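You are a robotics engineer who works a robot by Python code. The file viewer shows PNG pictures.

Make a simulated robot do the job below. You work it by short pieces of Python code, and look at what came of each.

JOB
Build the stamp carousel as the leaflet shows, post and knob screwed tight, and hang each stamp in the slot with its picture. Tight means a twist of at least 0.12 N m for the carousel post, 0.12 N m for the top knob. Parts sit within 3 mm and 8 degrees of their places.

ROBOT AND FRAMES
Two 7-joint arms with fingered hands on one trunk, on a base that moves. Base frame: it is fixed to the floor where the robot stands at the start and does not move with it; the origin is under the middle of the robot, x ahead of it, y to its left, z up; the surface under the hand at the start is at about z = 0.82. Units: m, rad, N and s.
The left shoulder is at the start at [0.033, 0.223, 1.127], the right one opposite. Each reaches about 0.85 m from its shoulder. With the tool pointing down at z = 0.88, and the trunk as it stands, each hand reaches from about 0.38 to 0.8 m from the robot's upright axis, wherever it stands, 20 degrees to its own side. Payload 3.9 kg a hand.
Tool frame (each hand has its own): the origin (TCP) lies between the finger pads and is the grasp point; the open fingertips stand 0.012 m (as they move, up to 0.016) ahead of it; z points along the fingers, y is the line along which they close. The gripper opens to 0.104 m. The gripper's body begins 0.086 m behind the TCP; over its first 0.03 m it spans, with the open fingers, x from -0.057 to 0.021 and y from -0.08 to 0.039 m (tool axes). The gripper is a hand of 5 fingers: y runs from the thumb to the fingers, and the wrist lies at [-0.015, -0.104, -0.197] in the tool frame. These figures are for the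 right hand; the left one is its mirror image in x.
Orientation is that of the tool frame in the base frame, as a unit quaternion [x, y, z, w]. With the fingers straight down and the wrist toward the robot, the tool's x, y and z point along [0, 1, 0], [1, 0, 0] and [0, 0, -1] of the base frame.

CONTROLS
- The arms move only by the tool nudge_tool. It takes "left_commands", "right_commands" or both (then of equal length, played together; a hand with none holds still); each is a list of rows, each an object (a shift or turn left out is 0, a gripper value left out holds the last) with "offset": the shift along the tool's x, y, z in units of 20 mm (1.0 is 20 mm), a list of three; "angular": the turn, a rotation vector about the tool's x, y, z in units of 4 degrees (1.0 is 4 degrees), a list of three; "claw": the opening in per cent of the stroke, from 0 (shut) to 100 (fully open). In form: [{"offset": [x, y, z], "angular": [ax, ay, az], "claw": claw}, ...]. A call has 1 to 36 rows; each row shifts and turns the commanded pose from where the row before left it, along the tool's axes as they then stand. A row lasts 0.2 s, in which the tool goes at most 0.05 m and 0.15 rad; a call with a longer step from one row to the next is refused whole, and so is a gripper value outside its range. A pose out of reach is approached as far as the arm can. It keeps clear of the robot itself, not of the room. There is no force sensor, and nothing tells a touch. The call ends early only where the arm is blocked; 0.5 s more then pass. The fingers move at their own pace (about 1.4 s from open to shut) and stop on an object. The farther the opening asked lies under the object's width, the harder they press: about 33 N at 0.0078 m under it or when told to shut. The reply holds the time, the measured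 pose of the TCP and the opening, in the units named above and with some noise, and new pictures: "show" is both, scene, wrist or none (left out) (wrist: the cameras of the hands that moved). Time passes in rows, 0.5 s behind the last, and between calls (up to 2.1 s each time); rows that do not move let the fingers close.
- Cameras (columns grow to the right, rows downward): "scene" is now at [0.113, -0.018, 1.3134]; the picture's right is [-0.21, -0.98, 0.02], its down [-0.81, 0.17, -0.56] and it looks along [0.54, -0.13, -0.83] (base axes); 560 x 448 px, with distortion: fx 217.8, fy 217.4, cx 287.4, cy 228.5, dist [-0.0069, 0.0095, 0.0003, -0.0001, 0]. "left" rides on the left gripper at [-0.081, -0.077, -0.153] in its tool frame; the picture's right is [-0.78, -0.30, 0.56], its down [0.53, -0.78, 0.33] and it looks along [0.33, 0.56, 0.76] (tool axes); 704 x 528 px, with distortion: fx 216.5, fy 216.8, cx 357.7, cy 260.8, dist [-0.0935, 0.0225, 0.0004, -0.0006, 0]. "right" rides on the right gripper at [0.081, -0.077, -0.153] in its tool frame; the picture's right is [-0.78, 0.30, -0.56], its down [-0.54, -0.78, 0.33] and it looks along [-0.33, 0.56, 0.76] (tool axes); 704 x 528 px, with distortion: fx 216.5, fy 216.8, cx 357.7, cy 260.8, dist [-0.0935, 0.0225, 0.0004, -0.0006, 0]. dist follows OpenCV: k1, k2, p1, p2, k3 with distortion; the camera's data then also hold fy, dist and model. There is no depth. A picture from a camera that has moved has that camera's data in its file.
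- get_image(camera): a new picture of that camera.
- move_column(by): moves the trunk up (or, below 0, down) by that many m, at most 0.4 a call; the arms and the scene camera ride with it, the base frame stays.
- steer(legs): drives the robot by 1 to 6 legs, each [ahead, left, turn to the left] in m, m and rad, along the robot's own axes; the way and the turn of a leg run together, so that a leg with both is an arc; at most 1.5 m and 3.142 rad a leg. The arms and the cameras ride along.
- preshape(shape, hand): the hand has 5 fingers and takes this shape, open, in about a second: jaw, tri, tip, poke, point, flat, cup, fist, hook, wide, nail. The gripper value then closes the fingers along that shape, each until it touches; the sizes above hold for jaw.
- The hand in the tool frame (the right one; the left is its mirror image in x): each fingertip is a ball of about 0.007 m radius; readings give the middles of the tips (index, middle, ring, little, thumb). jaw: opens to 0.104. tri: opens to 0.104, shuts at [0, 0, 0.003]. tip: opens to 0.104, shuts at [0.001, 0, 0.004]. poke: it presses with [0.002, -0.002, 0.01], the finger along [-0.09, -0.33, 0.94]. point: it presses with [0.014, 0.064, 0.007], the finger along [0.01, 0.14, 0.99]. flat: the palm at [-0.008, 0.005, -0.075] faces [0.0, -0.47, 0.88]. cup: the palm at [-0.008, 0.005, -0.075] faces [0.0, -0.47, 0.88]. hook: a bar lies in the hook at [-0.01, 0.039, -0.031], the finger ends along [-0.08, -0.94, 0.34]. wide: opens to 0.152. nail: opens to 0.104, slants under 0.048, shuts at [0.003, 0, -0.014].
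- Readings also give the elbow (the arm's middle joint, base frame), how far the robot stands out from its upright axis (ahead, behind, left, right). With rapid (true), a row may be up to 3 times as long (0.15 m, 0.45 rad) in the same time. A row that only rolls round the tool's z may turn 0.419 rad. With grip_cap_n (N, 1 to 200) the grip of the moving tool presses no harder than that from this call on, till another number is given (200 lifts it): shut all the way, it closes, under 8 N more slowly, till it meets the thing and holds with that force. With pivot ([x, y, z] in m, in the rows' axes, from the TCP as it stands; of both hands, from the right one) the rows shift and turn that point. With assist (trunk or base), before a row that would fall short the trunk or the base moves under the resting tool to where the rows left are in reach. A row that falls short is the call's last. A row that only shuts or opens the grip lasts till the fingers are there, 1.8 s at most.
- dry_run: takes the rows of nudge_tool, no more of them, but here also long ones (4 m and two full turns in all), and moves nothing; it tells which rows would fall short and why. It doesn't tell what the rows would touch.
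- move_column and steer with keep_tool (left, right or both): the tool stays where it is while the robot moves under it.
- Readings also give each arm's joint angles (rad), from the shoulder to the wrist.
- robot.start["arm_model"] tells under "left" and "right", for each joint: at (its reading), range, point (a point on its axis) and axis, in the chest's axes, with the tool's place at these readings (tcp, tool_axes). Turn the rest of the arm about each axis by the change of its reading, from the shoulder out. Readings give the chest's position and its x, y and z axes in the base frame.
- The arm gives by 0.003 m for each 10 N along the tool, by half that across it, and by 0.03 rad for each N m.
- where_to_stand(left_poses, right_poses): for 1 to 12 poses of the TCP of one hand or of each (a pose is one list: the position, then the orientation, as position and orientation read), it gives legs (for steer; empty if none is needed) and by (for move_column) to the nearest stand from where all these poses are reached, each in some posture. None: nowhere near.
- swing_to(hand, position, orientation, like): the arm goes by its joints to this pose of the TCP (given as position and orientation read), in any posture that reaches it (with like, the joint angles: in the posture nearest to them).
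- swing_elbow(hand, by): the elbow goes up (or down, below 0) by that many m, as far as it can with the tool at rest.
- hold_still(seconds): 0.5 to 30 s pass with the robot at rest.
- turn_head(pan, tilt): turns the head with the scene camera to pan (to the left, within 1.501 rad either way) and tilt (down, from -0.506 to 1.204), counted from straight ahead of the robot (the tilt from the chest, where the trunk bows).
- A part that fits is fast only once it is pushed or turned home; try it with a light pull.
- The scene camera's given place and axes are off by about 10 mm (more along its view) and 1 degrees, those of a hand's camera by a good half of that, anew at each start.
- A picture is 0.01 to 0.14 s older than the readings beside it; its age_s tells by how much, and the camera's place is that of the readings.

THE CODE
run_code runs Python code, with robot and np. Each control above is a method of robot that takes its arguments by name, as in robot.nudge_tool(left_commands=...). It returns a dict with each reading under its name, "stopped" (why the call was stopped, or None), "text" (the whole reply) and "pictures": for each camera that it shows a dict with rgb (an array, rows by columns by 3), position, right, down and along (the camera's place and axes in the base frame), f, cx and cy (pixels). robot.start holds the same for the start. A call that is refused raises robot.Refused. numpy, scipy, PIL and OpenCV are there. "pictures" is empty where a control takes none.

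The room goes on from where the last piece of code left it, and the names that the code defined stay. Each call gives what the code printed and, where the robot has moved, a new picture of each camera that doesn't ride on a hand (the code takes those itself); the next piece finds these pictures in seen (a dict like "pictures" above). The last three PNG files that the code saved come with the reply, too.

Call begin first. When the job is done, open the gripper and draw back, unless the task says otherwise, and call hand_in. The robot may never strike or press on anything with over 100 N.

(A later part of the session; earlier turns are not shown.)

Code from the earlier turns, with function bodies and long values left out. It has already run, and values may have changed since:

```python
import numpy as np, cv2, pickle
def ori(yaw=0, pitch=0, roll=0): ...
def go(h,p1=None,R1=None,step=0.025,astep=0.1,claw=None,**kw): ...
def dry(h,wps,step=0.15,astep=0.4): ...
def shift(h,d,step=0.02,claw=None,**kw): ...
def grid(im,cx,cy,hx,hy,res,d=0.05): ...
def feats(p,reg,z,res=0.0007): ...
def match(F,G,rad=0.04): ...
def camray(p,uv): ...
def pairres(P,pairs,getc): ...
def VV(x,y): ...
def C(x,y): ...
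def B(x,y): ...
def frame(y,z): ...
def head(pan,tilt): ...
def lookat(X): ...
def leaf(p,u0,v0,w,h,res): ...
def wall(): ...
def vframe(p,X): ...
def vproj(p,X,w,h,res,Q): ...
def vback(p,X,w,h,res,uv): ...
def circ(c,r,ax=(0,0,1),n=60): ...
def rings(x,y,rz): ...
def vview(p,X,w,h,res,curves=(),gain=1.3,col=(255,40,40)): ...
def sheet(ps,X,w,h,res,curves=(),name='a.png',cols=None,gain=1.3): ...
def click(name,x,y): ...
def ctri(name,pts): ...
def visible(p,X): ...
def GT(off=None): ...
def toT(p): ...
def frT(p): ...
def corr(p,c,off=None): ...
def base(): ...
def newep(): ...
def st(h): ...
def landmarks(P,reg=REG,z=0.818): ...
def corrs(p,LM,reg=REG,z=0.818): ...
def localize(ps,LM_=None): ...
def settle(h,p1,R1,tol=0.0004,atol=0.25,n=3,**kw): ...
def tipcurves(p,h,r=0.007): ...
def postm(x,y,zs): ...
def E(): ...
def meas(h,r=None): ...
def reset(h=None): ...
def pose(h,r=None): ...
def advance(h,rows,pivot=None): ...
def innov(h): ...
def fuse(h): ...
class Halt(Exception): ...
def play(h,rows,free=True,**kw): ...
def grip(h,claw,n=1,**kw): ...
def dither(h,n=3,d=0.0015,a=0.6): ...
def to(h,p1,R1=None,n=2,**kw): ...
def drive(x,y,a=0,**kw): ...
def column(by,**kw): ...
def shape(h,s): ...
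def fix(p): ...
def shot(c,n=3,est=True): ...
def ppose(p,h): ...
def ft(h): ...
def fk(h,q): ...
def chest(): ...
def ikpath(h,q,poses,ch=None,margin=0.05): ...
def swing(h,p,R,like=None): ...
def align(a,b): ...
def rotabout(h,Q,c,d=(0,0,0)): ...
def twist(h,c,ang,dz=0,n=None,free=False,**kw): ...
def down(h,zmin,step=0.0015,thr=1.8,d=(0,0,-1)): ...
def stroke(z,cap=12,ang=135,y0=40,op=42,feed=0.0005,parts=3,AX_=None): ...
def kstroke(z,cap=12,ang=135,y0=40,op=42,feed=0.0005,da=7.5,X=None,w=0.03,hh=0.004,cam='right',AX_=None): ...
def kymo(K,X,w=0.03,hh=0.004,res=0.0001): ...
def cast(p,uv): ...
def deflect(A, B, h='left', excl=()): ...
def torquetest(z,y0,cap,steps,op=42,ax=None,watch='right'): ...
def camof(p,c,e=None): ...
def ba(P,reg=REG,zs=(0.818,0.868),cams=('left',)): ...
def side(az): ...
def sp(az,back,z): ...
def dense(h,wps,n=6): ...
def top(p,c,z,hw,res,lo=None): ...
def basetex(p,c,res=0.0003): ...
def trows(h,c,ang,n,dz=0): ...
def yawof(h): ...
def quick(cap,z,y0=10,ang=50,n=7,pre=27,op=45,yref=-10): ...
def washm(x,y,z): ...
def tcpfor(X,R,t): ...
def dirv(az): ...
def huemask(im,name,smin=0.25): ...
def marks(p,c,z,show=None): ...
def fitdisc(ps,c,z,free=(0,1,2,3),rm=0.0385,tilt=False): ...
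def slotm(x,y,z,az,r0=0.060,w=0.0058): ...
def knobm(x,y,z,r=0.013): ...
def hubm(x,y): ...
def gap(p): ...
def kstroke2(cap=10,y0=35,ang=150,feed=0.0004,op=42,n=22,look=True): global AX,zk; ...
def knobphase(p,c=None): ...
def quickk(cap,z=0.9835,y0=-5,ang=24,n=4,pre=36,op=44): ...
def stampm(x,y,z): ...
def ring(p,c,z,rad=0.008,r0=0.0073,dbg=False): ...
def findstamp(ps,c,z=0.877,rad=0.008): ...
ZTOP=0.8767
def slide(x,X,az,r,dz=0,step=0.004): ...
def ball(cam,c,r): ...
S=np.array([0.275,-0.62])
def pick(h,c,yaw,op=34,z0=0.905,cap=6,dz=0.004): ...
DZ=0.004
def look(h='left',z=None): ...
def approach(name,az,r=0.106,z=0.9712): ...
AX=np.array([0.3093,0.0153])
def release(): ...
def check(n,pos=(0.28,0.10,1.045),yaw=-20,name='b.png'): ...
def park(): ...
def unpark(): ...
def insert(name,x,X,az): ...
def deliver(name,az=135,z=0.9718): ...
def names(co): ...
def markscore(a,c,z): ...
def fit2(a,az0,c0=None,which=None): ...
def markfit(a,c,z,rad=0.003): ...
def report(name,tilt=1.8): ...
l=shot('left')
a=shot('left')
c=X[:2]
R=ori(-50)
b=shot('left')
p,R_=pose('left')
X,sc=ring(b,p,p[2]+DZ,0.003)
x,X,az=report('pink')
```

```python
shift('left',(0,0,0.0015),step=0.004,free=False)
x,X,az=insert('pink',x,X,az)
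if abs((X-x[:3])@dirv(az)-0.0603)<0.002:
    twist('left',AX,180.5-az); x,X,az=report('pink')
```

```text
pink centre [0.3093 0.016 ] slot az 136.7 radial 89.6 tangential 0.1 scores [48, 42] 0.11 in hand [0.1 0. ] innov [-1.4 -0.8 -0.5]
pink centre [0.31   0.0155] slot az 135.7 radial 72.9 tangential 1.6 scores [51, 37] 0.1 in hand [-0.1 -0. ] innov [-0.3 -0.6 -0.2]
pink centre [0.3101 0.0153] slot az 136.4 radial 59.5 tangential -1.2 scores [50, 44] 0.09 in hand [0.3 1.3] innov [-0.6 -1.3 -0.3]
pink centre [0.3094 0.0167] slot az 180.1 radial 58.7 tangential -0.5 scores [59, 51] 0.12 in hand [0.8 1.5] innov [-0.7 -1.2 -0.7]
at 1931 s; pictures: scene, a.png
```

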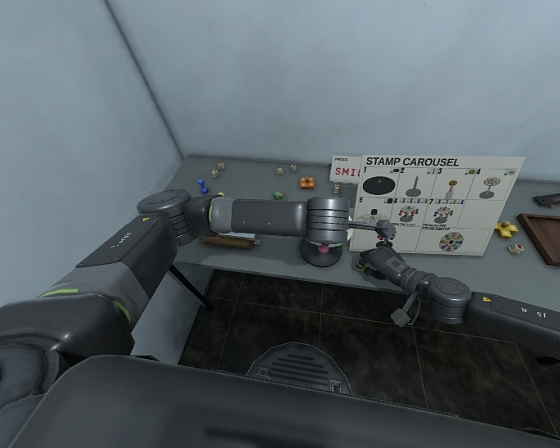

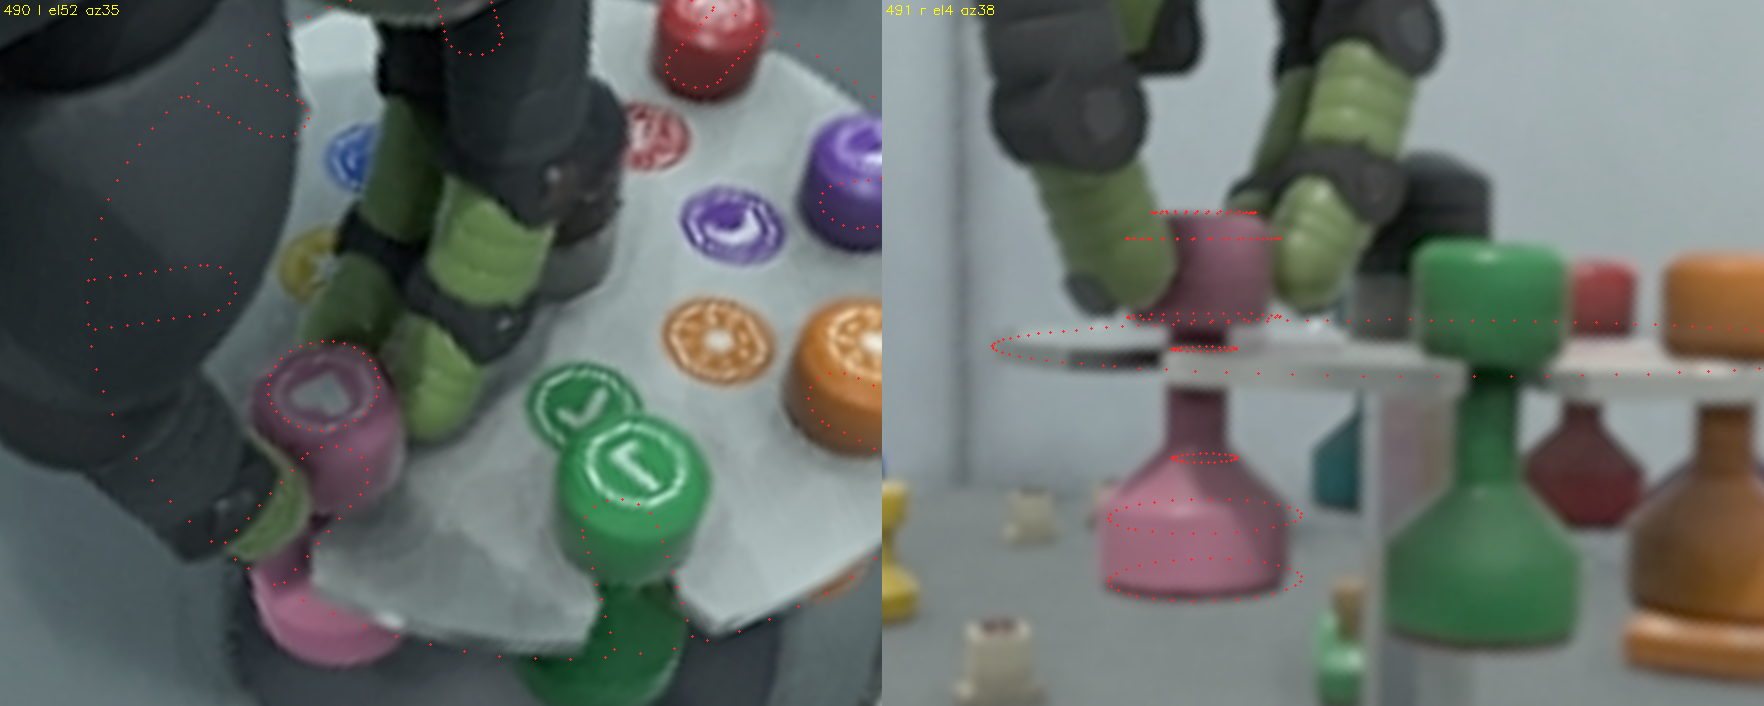

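```python
shift('left',-0.0008*dirv(az)+[0,0,-0.0027],step=0.004,free=False); x,X,az=report('pink')
release(); x=check(6)
```

```text
pink centre [0.3085 0.0166] slot az 180.4 radial 57.3 tangential -0.8 scores [58, 50] 0.14 in hand [0.8 1.2] innov [ 0.1 -1.1  1.2]
0.0254 [[-9.0, 19.7, 3.6], [8.7, 19.7, 4.0], [-0.2, -21.9, 3.2]] (array([ 0.1, -0.6,  1. ]), array([ 0.21, -0.29, -0.14]))
disc [0.3099 0.0154 0.9558] teal az 44.36 rm 0.0371 tilt [0. 0.] ['teoryebl'] rms 0.12
teal az 44.4 radial 61.6 tang -1.1 score 0.10
red az 359.4 radial 61.3 tang -0.4 score 0.10
purple az 314.4 radial 59.7 tang -0.5 score 0.10
orange az 269.4 radial 60.2 tang -0.7 score 0.07
green az 224.4 radial 59.4 tang -0.0 score 0.16
pink az 179.4 radial 59.8 tang -0.0 score 0.12
at 1937 s; pictures: scene, a.png, b.png
```

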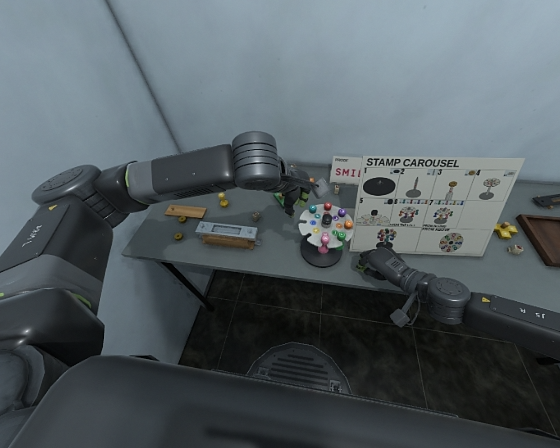

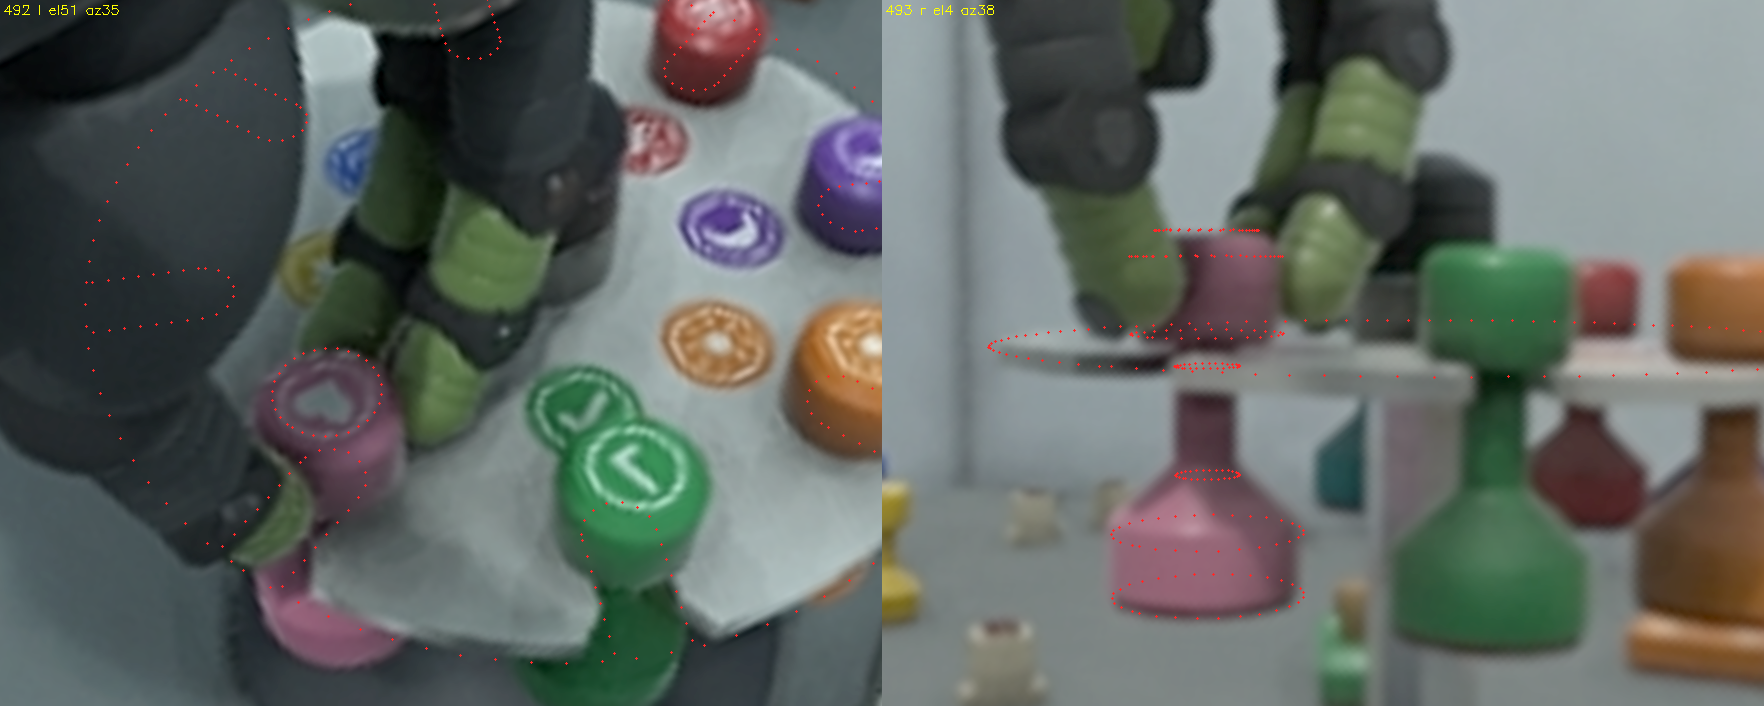

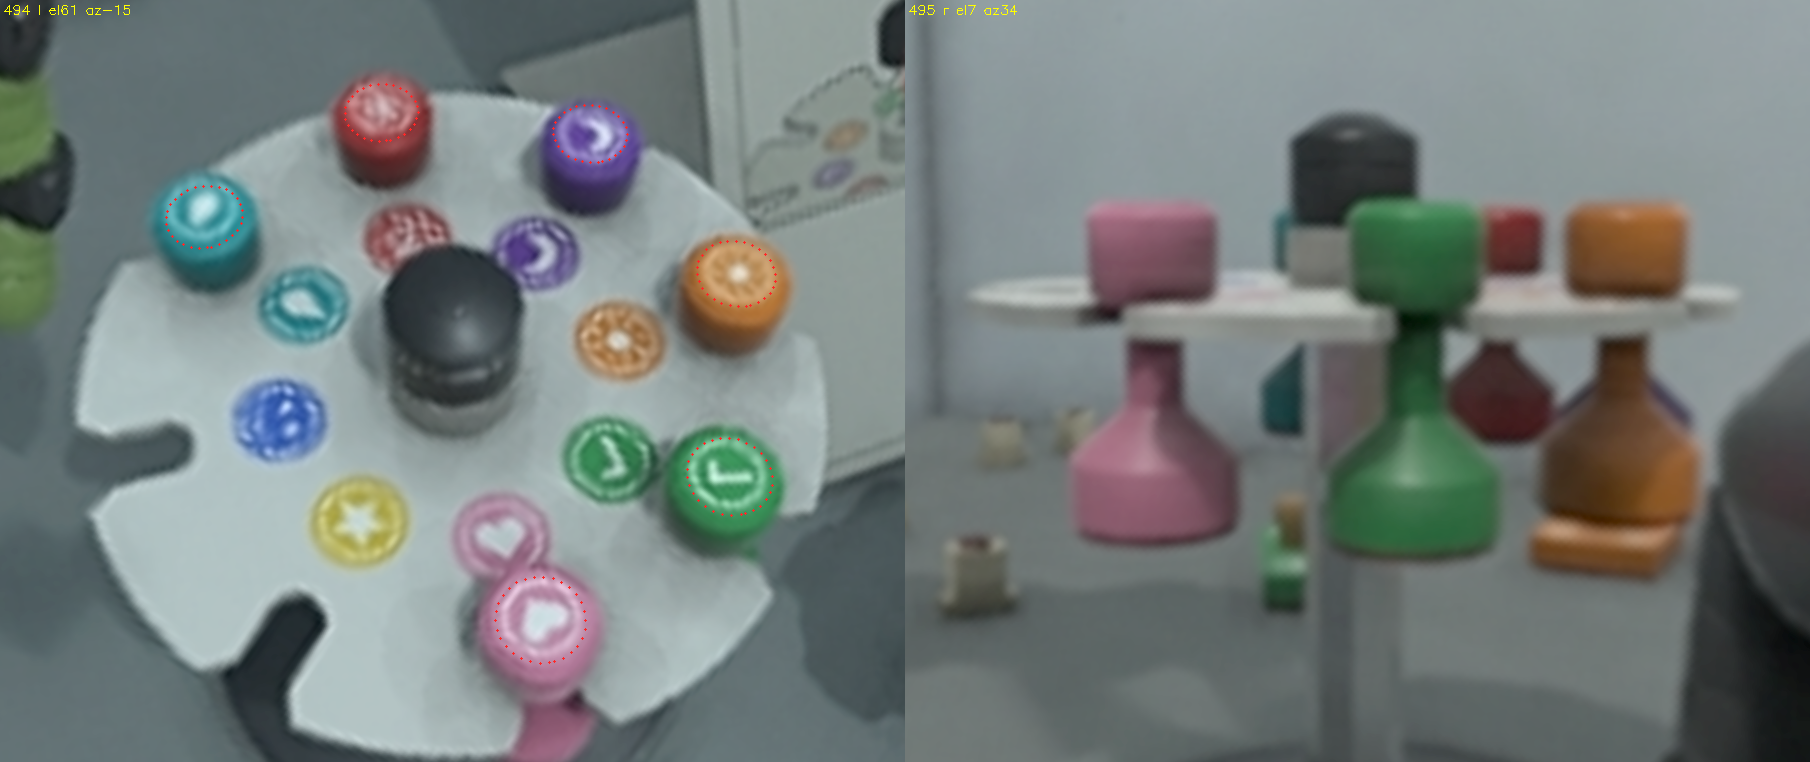

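```python
YE=np.array([0.4573,0.4023]); R=ori(0)
print(dry('left',[((0.40,0.30,1.0),ori(-10)),(np.r_[YE,0.94],R),(np.r_[YE,0.872],R)]))
go('left',(0.40,0.30,1.0),ori(-10),step=0.025,claw=34); go('left',np.r_[YE,0.94],R,step=0.02); print(wall())
to('left',np.r_[YE,0.894],R,n=2,step=0.01); a=shot('left'); X=findstamp([a],YE,ZTOP,0.005)
sheet([a],np.r_[YE,0.865],0.11,0.11,0.00014,stampm(*X),gain=1.3,name='c.png')
```

```text
every row is in reach
left fingertips at the last pose, as now bent (base frame): [[0.581, 0.212, 0.867], [0.588, 0.229, 0.867], [0.568, 0.253, 0.926], [0.57, 0.264, 0.933], [0.546, 0.233, 0.868]]
0.57
rings [([0.4581, 0.402], 0.119)]
at 1947 s; pictures: scene, c.png
```

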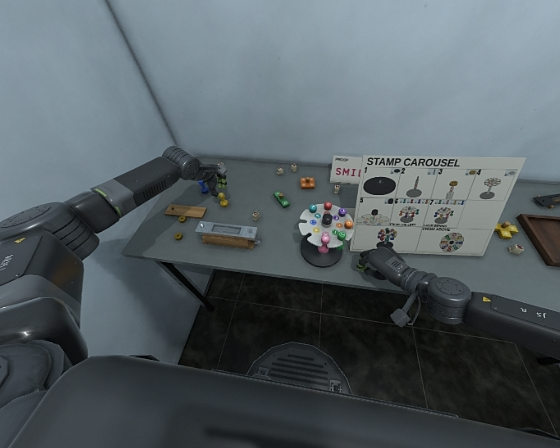

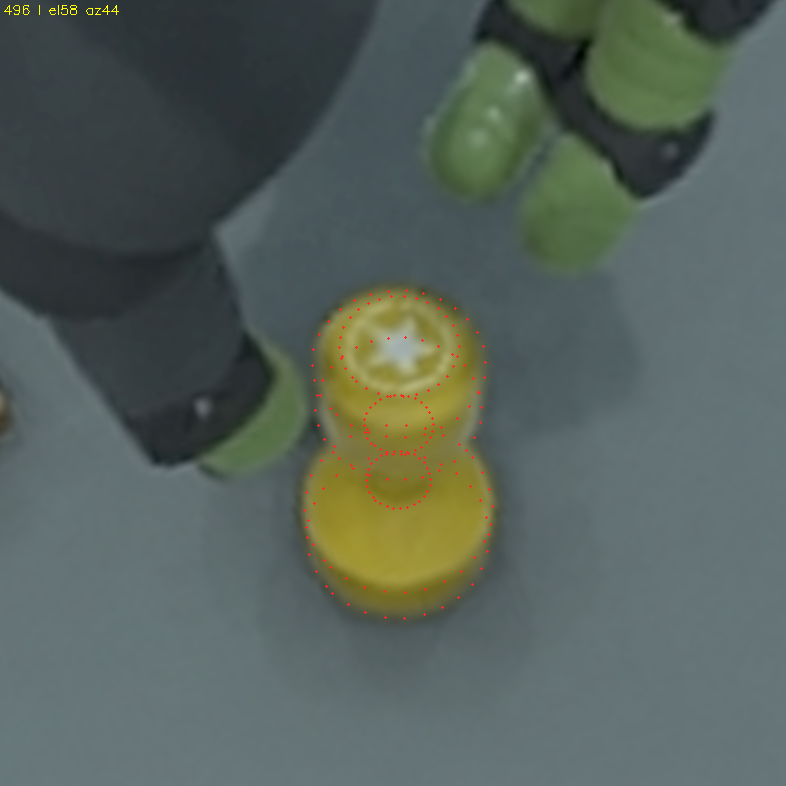

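```python
def grab(c,R):
    go('left',np.r_[c[:2],ZTOP-DZ],R,step=0.005,free=False); print('innov',innov('left'))
    grip('left',0,grip_cap_n=6); ft('left'); shift('left',(0,0,0.02),step=0.005); b=shot('left')
    p,R_=pose('left'); X,sc=ring(b,p,p[2]+DZ,0.003); print('in hand',(R_.T@(X-p)*1000).round(1),round(sc,3))
    sheet([b],np.r_[c[:2],0.885],0.09,0.11,0.00018,stampm(*X),gain=1.3,name='c.png')
grab(X,R)
x,X,az=deliver('yellow',134.5,z=0.9735)
```

```text
innov (array([ 1. , -1.2,  0.5]), array([0.07, 0.09, 0.08]))
0.0137 [[-9.5, 12.7, 4.2], [8.7, 14.3, 3.9], [0.5, -16.9, 2.9]] (array([ 0.8, -1. ,  0.6]), array([0.04, 0.25, 0.24]))
in hand [ 0.9  0.3 -4. ] 0.124
wall 0.642
wall 0.569
0.0129 [[-9.0, 13.0, 4.9], [7.8, 13.0, 3.8], [-0.5, -18.0, 3.7]] (array([-0.3,  0.4,  0.3]), array([ 0.02, -0.04,  0.01]))
yellow centre [0.3101 0.0153] slot az 134.2 radial 106.2 tangential 0.6 scores [49, 46] 0.14 in hand [0.5 0.4] innov [-0.1  0.2 -0.9]
at 1966 s; pictures: scene, c.png, a.png
```

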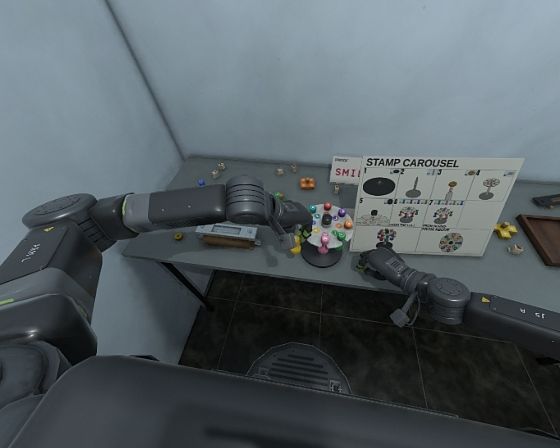

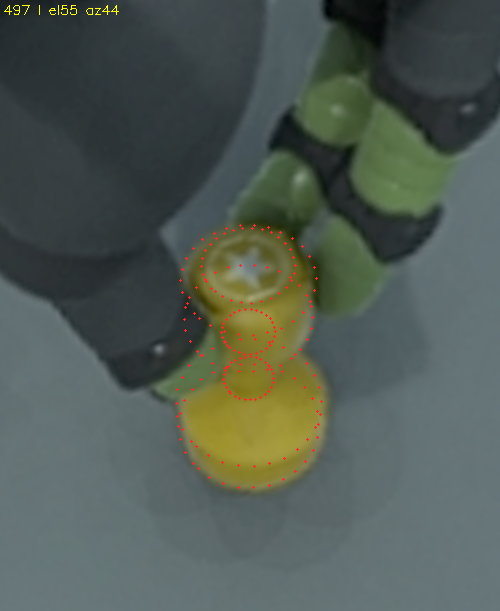

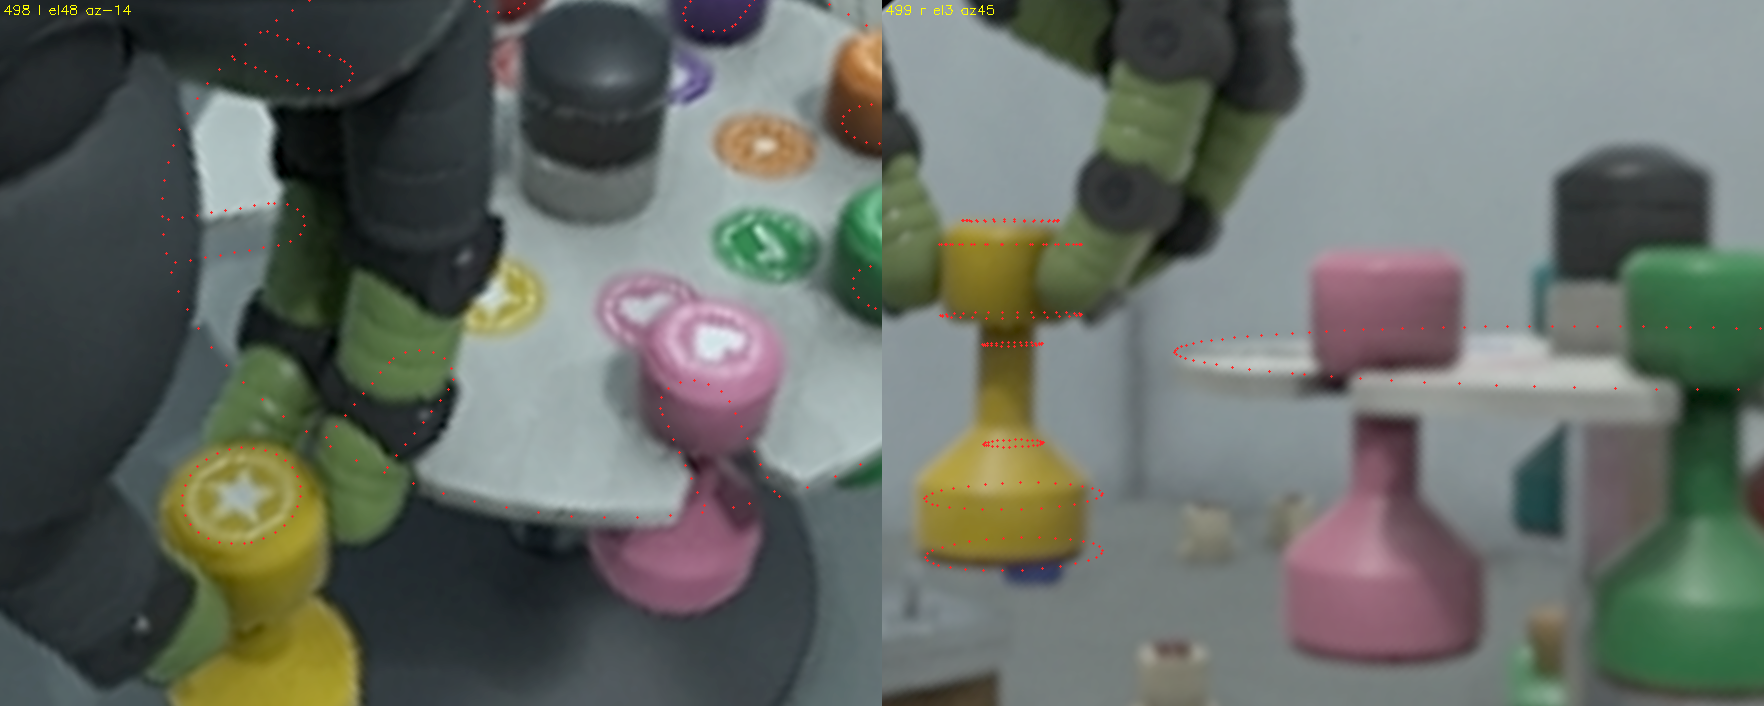

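```python
def insert(name,x,X,az,tilt=0.5):
    slide(x,X,az,0.090); x,X,az=report(name,tilt)
    slide(x,X,az,0.072); x,X,az=report(name,tilt)
    slide(x,X,az,0.0602); return report(name,tilt)
shift('left',(0,0,-0.001),step=0.004,free=False)
x,X,az=insert('yellow',x,X,az)
if abs((X-x[:3])@dirv(az)-0.0603)<0.002:
    twist('left',AX,181-az); x,X,az=report('yellow',0.5)
```

```text
yellow centre [0.3087 0.0161] slot az 133.6 radial 88.4 tangential 0.5 scores [50, 52] 0.14 in hand [0.5 0.4] innov [ 1.3 -0.9  0.8]
yellow centre [0.3087 0.0154] slot az 133.4 radial 73.4 tangential -0.3 scores [51, 48] 0.15 in hand [ 0.6 -0.4] innov [ 0.8  2.1 -0.8]
yellow centre [0.3103 0.0151] slot az 132.8 radial 61.7 tangential 1.9 scores [51, 54] 0.15 in hand [ 0.3 -0.7] innov [-0.2 -0.8  0. ]
yellow centre [0.3089 0.0154] slot az 180.5 radial 59.5 tangential 1.4 scores [52, 56] 0.11 in hand [0.7 0.4] innov [-0.5 -1.4 -0.2]
at 1973 s; pictures: scene, a.png
```

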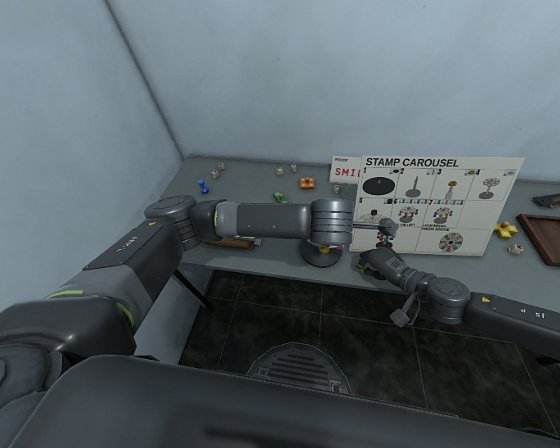

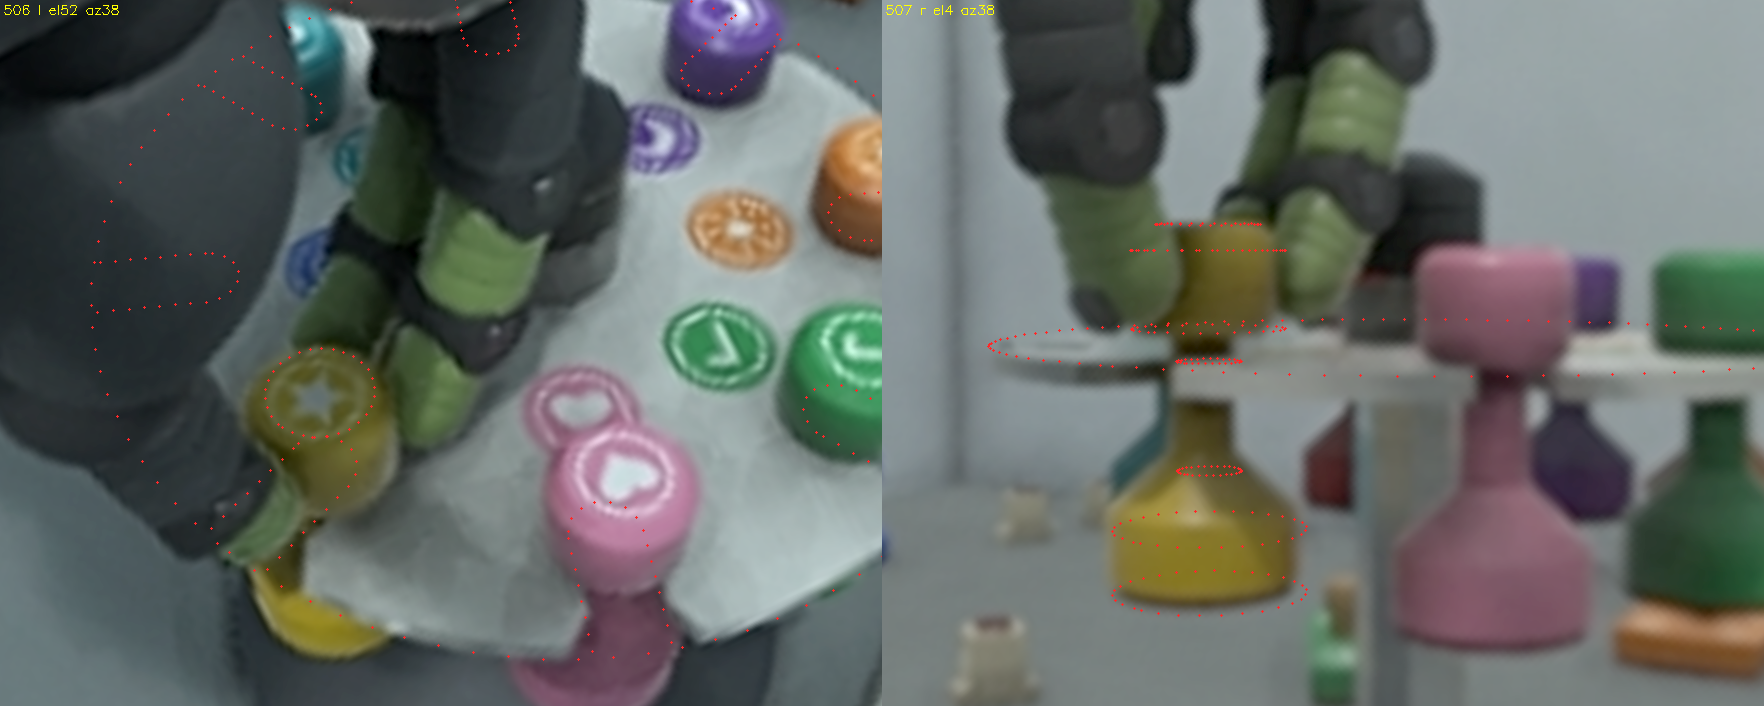

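```python
shift('left',-0.0008*dirv(az)-0.0005*dirv(az+90)+[0,0,-0.0027],step=0.004,free=False); x,X,az=report('yellow',0.5)
release(); x=check(7)
park(); drive(-0.07,0.05,0)
BL=np.array([0.5182,0.5074]); R=ori(10)
print(dry('left',[((0.48,0.40,1.0),ori(0)),(np.r_[BL,0.94],R),(np.r_[BL,0.872],R)]))
go('left',(0.48,0.40,1.0),ori(0),step=0.025,claw=34); go('left',np.r_[BL,0.94],R,step=0.02); print(wall())
to('left',np.r_[BL,0.894],R,n=2,step=0.01); a=shot('left'); X=findstamp([a],BL,ZTOP,0.006)
sheet([a],np.r_[BL,0.865],0.11,0.11,0.00016,stampm(*X),gain=1.3,name='c.png')
```

```text
yellow centre [0.3085 0.0151] slot az 180.8 radial 58.2 tangential 0.3 scores [56, 54] 0.11 in hand [0.7 0.4] innov [-0.2  0.3  1.1]
0.0285 [[-9.3, 20.4, 3.5], [8.8, 19.8, 4.7], [-0.2, -22.3, 3.0]] (array([-0.4,  0.2,  1.2]), array([-0.35,  0.1 ,  0.04]))
disc [0.309  0.0147 0.9558] teal az 91.14 rm 0.0371 tilt [0. 0.] ['tereorgrbl'] rms 0.13
teal az 91.1 radial 61.3 tang -1.1 score 0.14
red az 46.1 radial 61.3 tang -0.9 score 0.09
purple az 1.1 radial 60.5 tang -0.9 score 0.11
orange az 316.1 radial 61.1 tang -0.4 score 0.09
green az 271.1 radial 59.4 tang -0.2 score 0.12
pink az 226.1 radial 59.6 tang -0.1 score 0.10
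yellow az 181.1 radial 60.2 tang 0.4 score 0.14
base [-0.0713  0.0538  0.5368] out [0.492, 0.322, 0.474, 0.601]
every row is in reach
left fingertips at the last pose, as now bent (base frame): [[0.678, 0.295, 0.867], [0.681, 0.312, 0.867], [0.656, 0.333, 0.926], [0.656, 0.344, 0.933], [0.637, 0.311, 0.868]]
0.613
rings [([0.5196, 0.5077], 0.216)]
at 1997 s; pictures: scene, a.png, b.png, c.png
```

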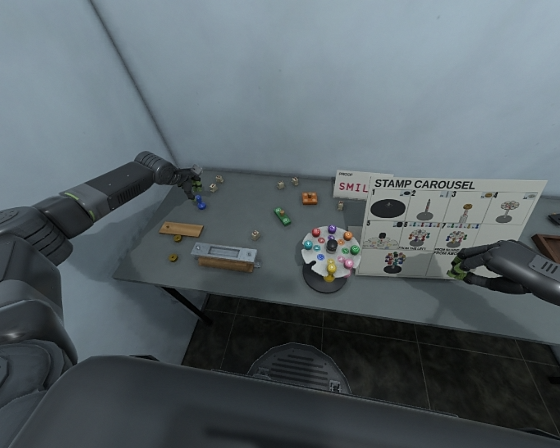

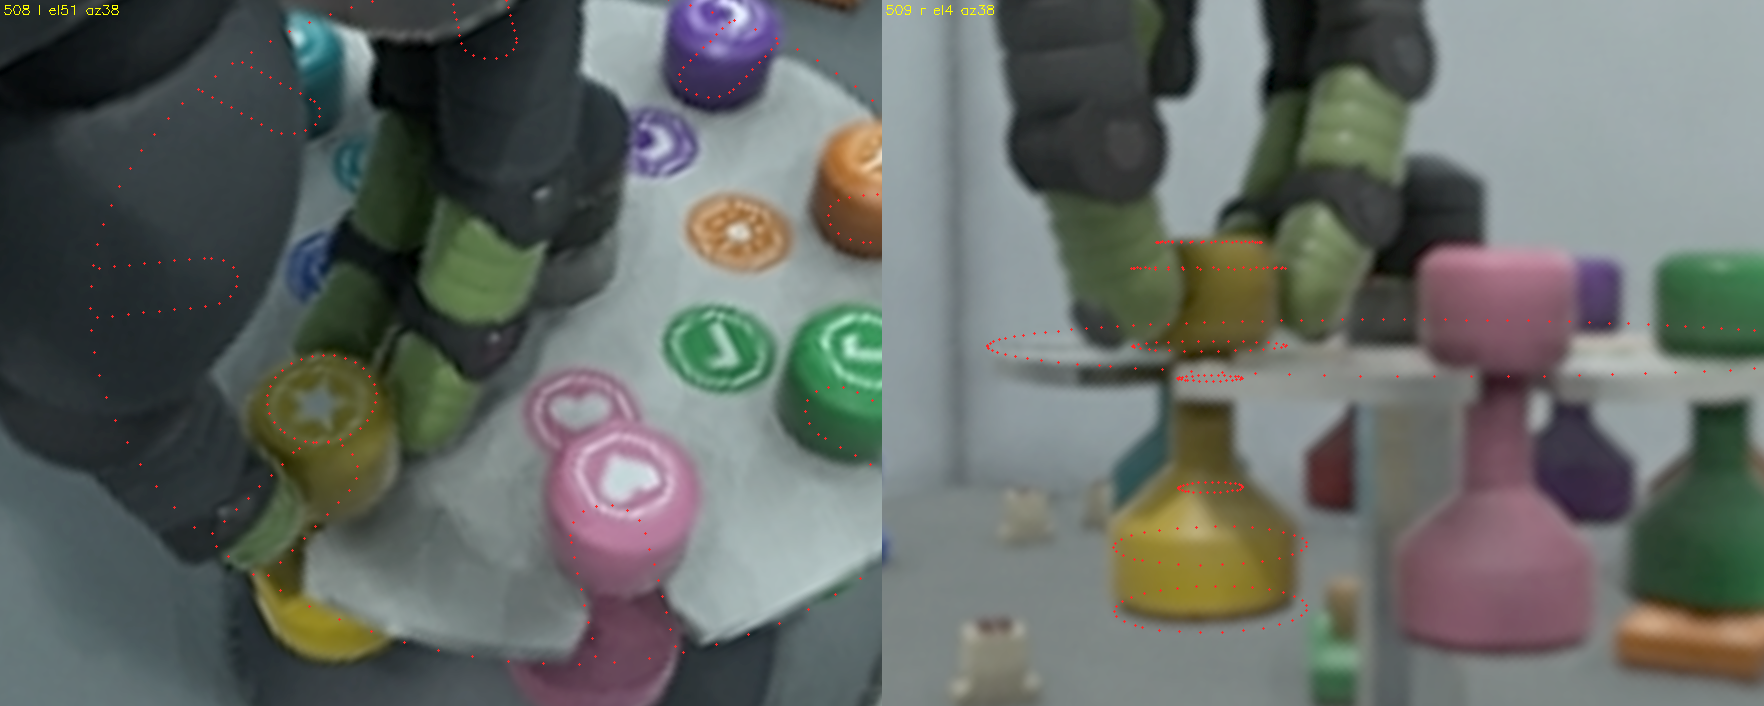

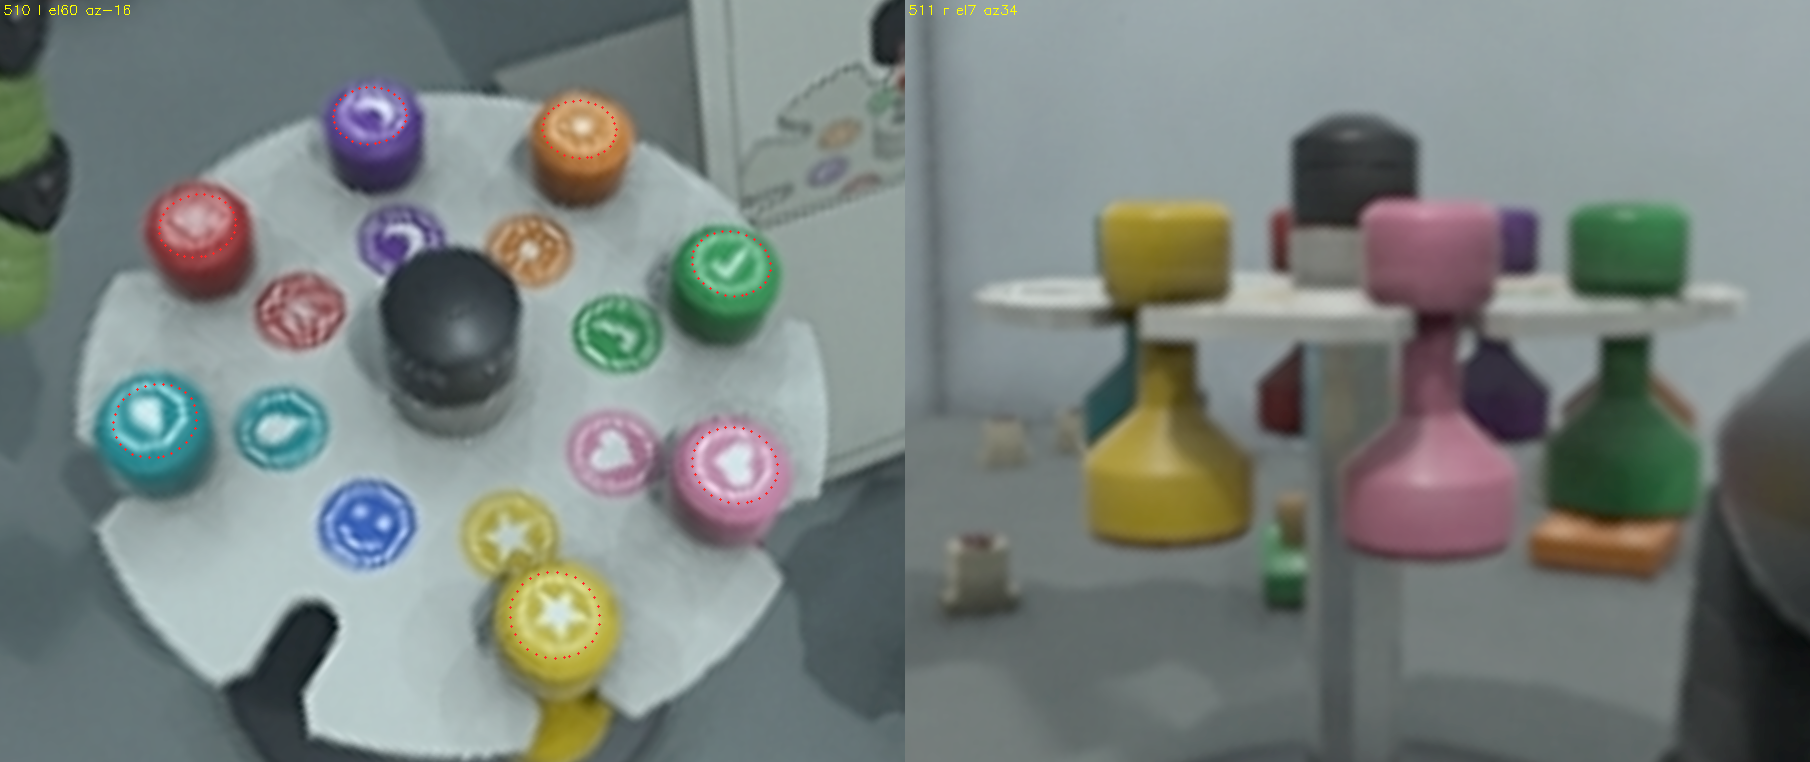

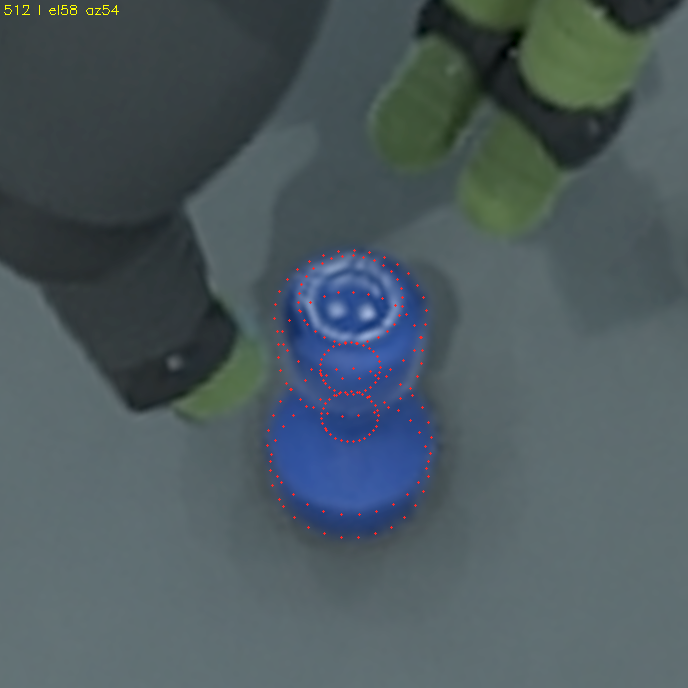

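```python
grab(X,R)
x,X,az=deliver('blue',136,z=0.9728)
```

```text
innov (array([-0. , -2.1, -0.8]), array([-0.2 ,  0.12, -0.04]))
0.0165 [[-8.9, 13.4, 4.2], [8.2, 13.2, 4.2], [-1.0, -19.5, 2.8]] (array([-0.1, -2. , -0.3]), array([-0.16, -0.04, -0.04]))
in hand [ 0.   0.1 -4. ] 0.162
base [-0.1516  0.0331 -0.2654] out [0.639, 0.324, 0.565, 0.598]
wall 0.643
wall 0.572
0.0147 [[-9.1, 13.5, 3.5], [8.6, 11.9, 3.8], [-0.2, -18.0, 3.2]] (array([0.7, 0.1, 0.4]), array([-0.06,  0.01,  0.06]))
blue centre [0.3106 0.0151] slot az 135.3 radial 106.9 tangential 1.8 scores [18, 44] 0.18 in hand [0.2 0.2] innov [-1.7  0.2 -0.1]
at 2028 s; pictures: scene, c.png, a.png
```

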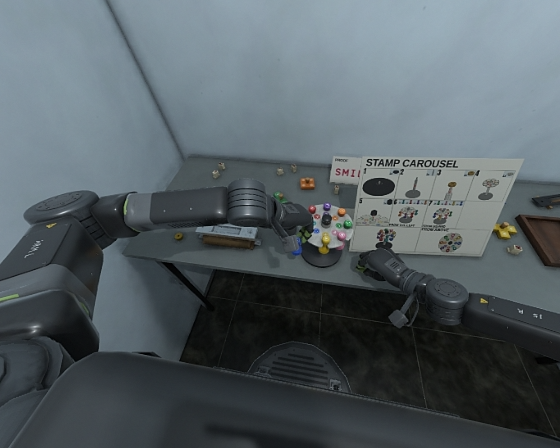

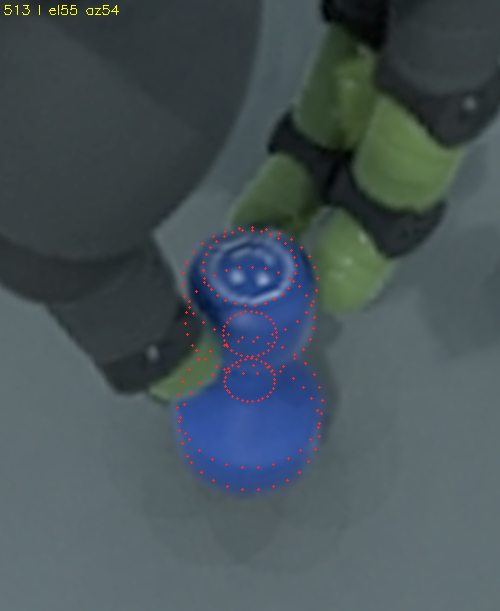

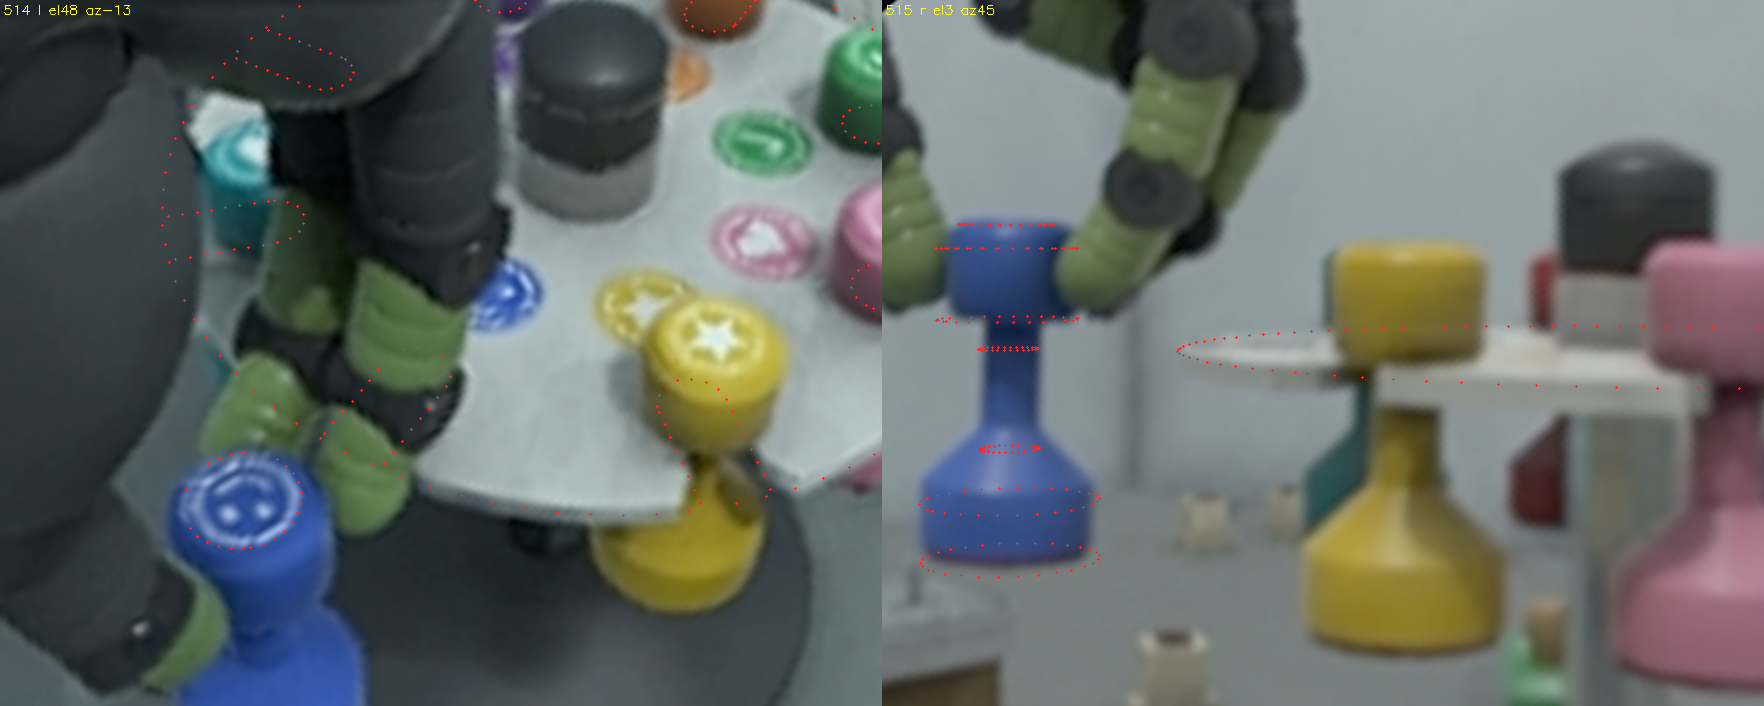

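```python
x,X,az=report('blue',0.3)
x,X,az=insert('blue',x,X,az,0.3)
if abs((X-x[:3])@dirv(az)-0.0603)<0.002:
    twist('left',AX,181-az); x,X,az=report('blue',0.3)
```

```text
blue centre [0.3102 0.0153] slot az 135.4 radial 106.5 tangential 1.5 scores [17, 43] 0.18 in hand [0.2 0.2] innov [-1.7  0.2 -0.1]
blue centre [0.3095 0.016 ] slot az 136.7 radial 89.0 tangential -2.0 scores [21, 43] 0.17 in hand [0.2 0.2] innov [-0.7  0.1 -0.3]
blue centre [0.3093 0.0153] slot az 136.7 radial 72.3 tangential -0.5 scores [21, 43] 0.15 in hand [0.1 0.2] innov [-1.9 -0.6  0.9]
blue centre [0.3104 0.0147] slot az 136.1 radial 61.4 tangential 1.0 scores [20, 49] 0.15 in hand [0.1 0.2] innov [-1.1 -1.2  1.5]
blue centre [0.3088 0.0171] slot az 182.4 radial 59.5 tangential 0.8 scores [22, 49] 0.15 in hand [0.3 0.5] innov [-0.1 -1.5  0.1]
at 2034 s; pictures: scene, a.png
```

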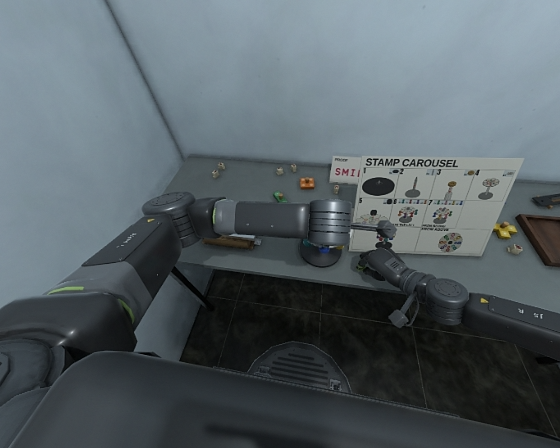

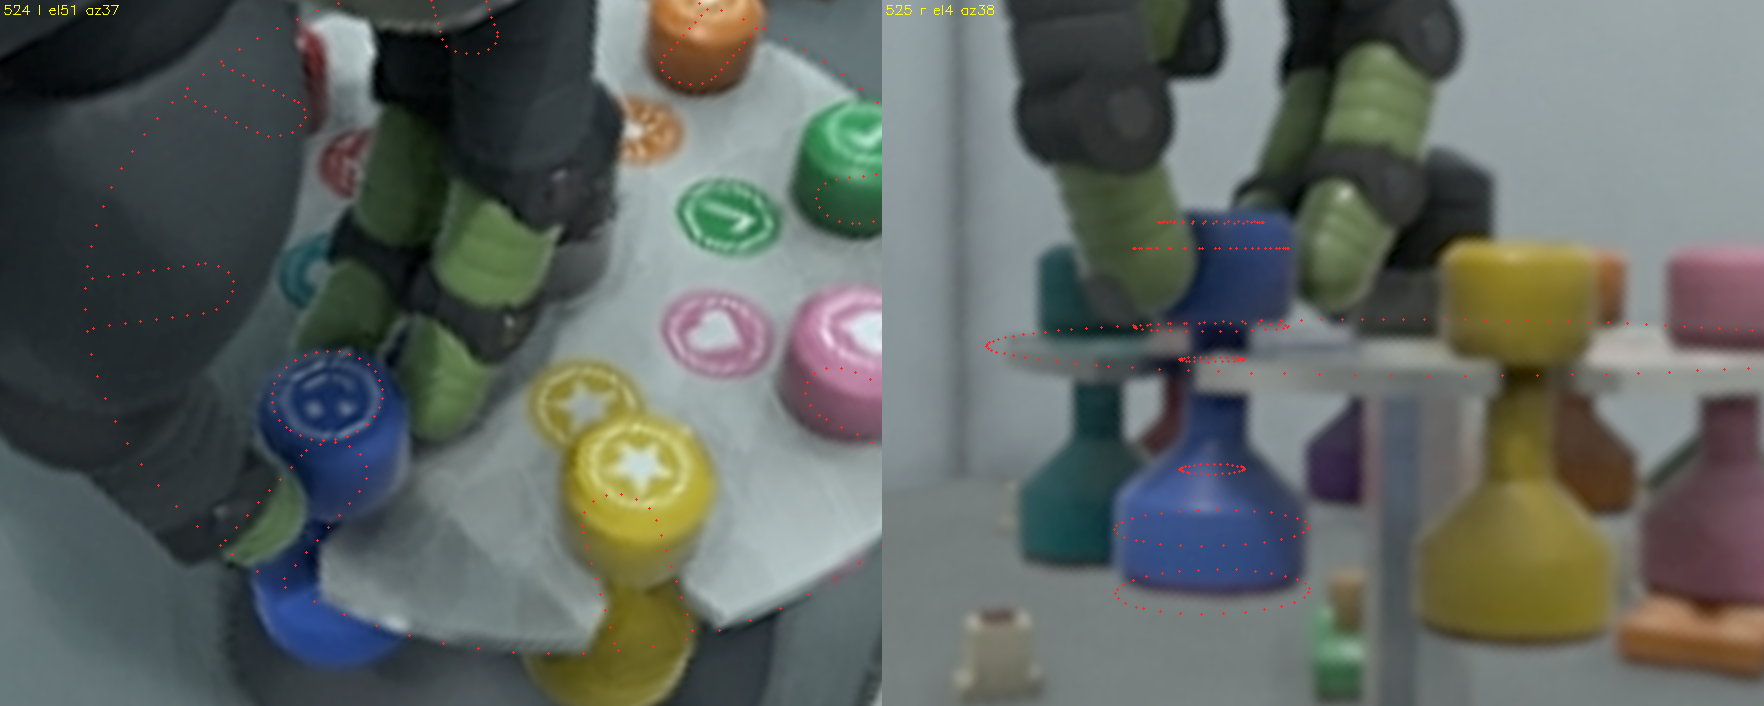

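```python
shift('left',-0.0008*dirv(az)+[0,0,-0.0033],step=0.004,free=False); x,X,az=report('blue',0.3)
release(); x=check(8)
```

```text
blue centre [0.3098 0.0163] slot az 182.3 radial 59.6 tangential 0.0 scores [23, 49] 0.16 in hand [0.3 0.6] innov [-0.2 -1.5  0.4]
0.0254 [[-8.5, 19.6, 4.4], [9.1, 20.9, 3.2], [0.1, -21.6, 2.1]] (array([-0.7, -1.7,  0.6]), array([ 0.  , -0.  , -0.42]))
disc [0.3095 0.0152 0.9558] teal az 137.50 rm 0.0371 tilt [0. 0.] ['repugrpiye'] rms 0.06
teal az 137.5 radial 60.8 tang -1.0 score 0.17
red az 92.5 radial 61.0 tang -1.0 score 0.15
purple az 47.5 radial 60.4 tang -1.3 score 0.09
orange az 2.5 radial 61.2 tang -0.8 score 0.08
green az 317.5 radial 60.2 tang -0.4 score 0.12
pink az 272.5 radial 59.5 tang -0.5 score 0.07
yellow az 227.5 radial 59.9 tang 0.1 score 0.12
blue az 182.5 radial 60.2 tang 0.1 score 0.23
at 2040 s; pictures: scene, a.png, b.png
```

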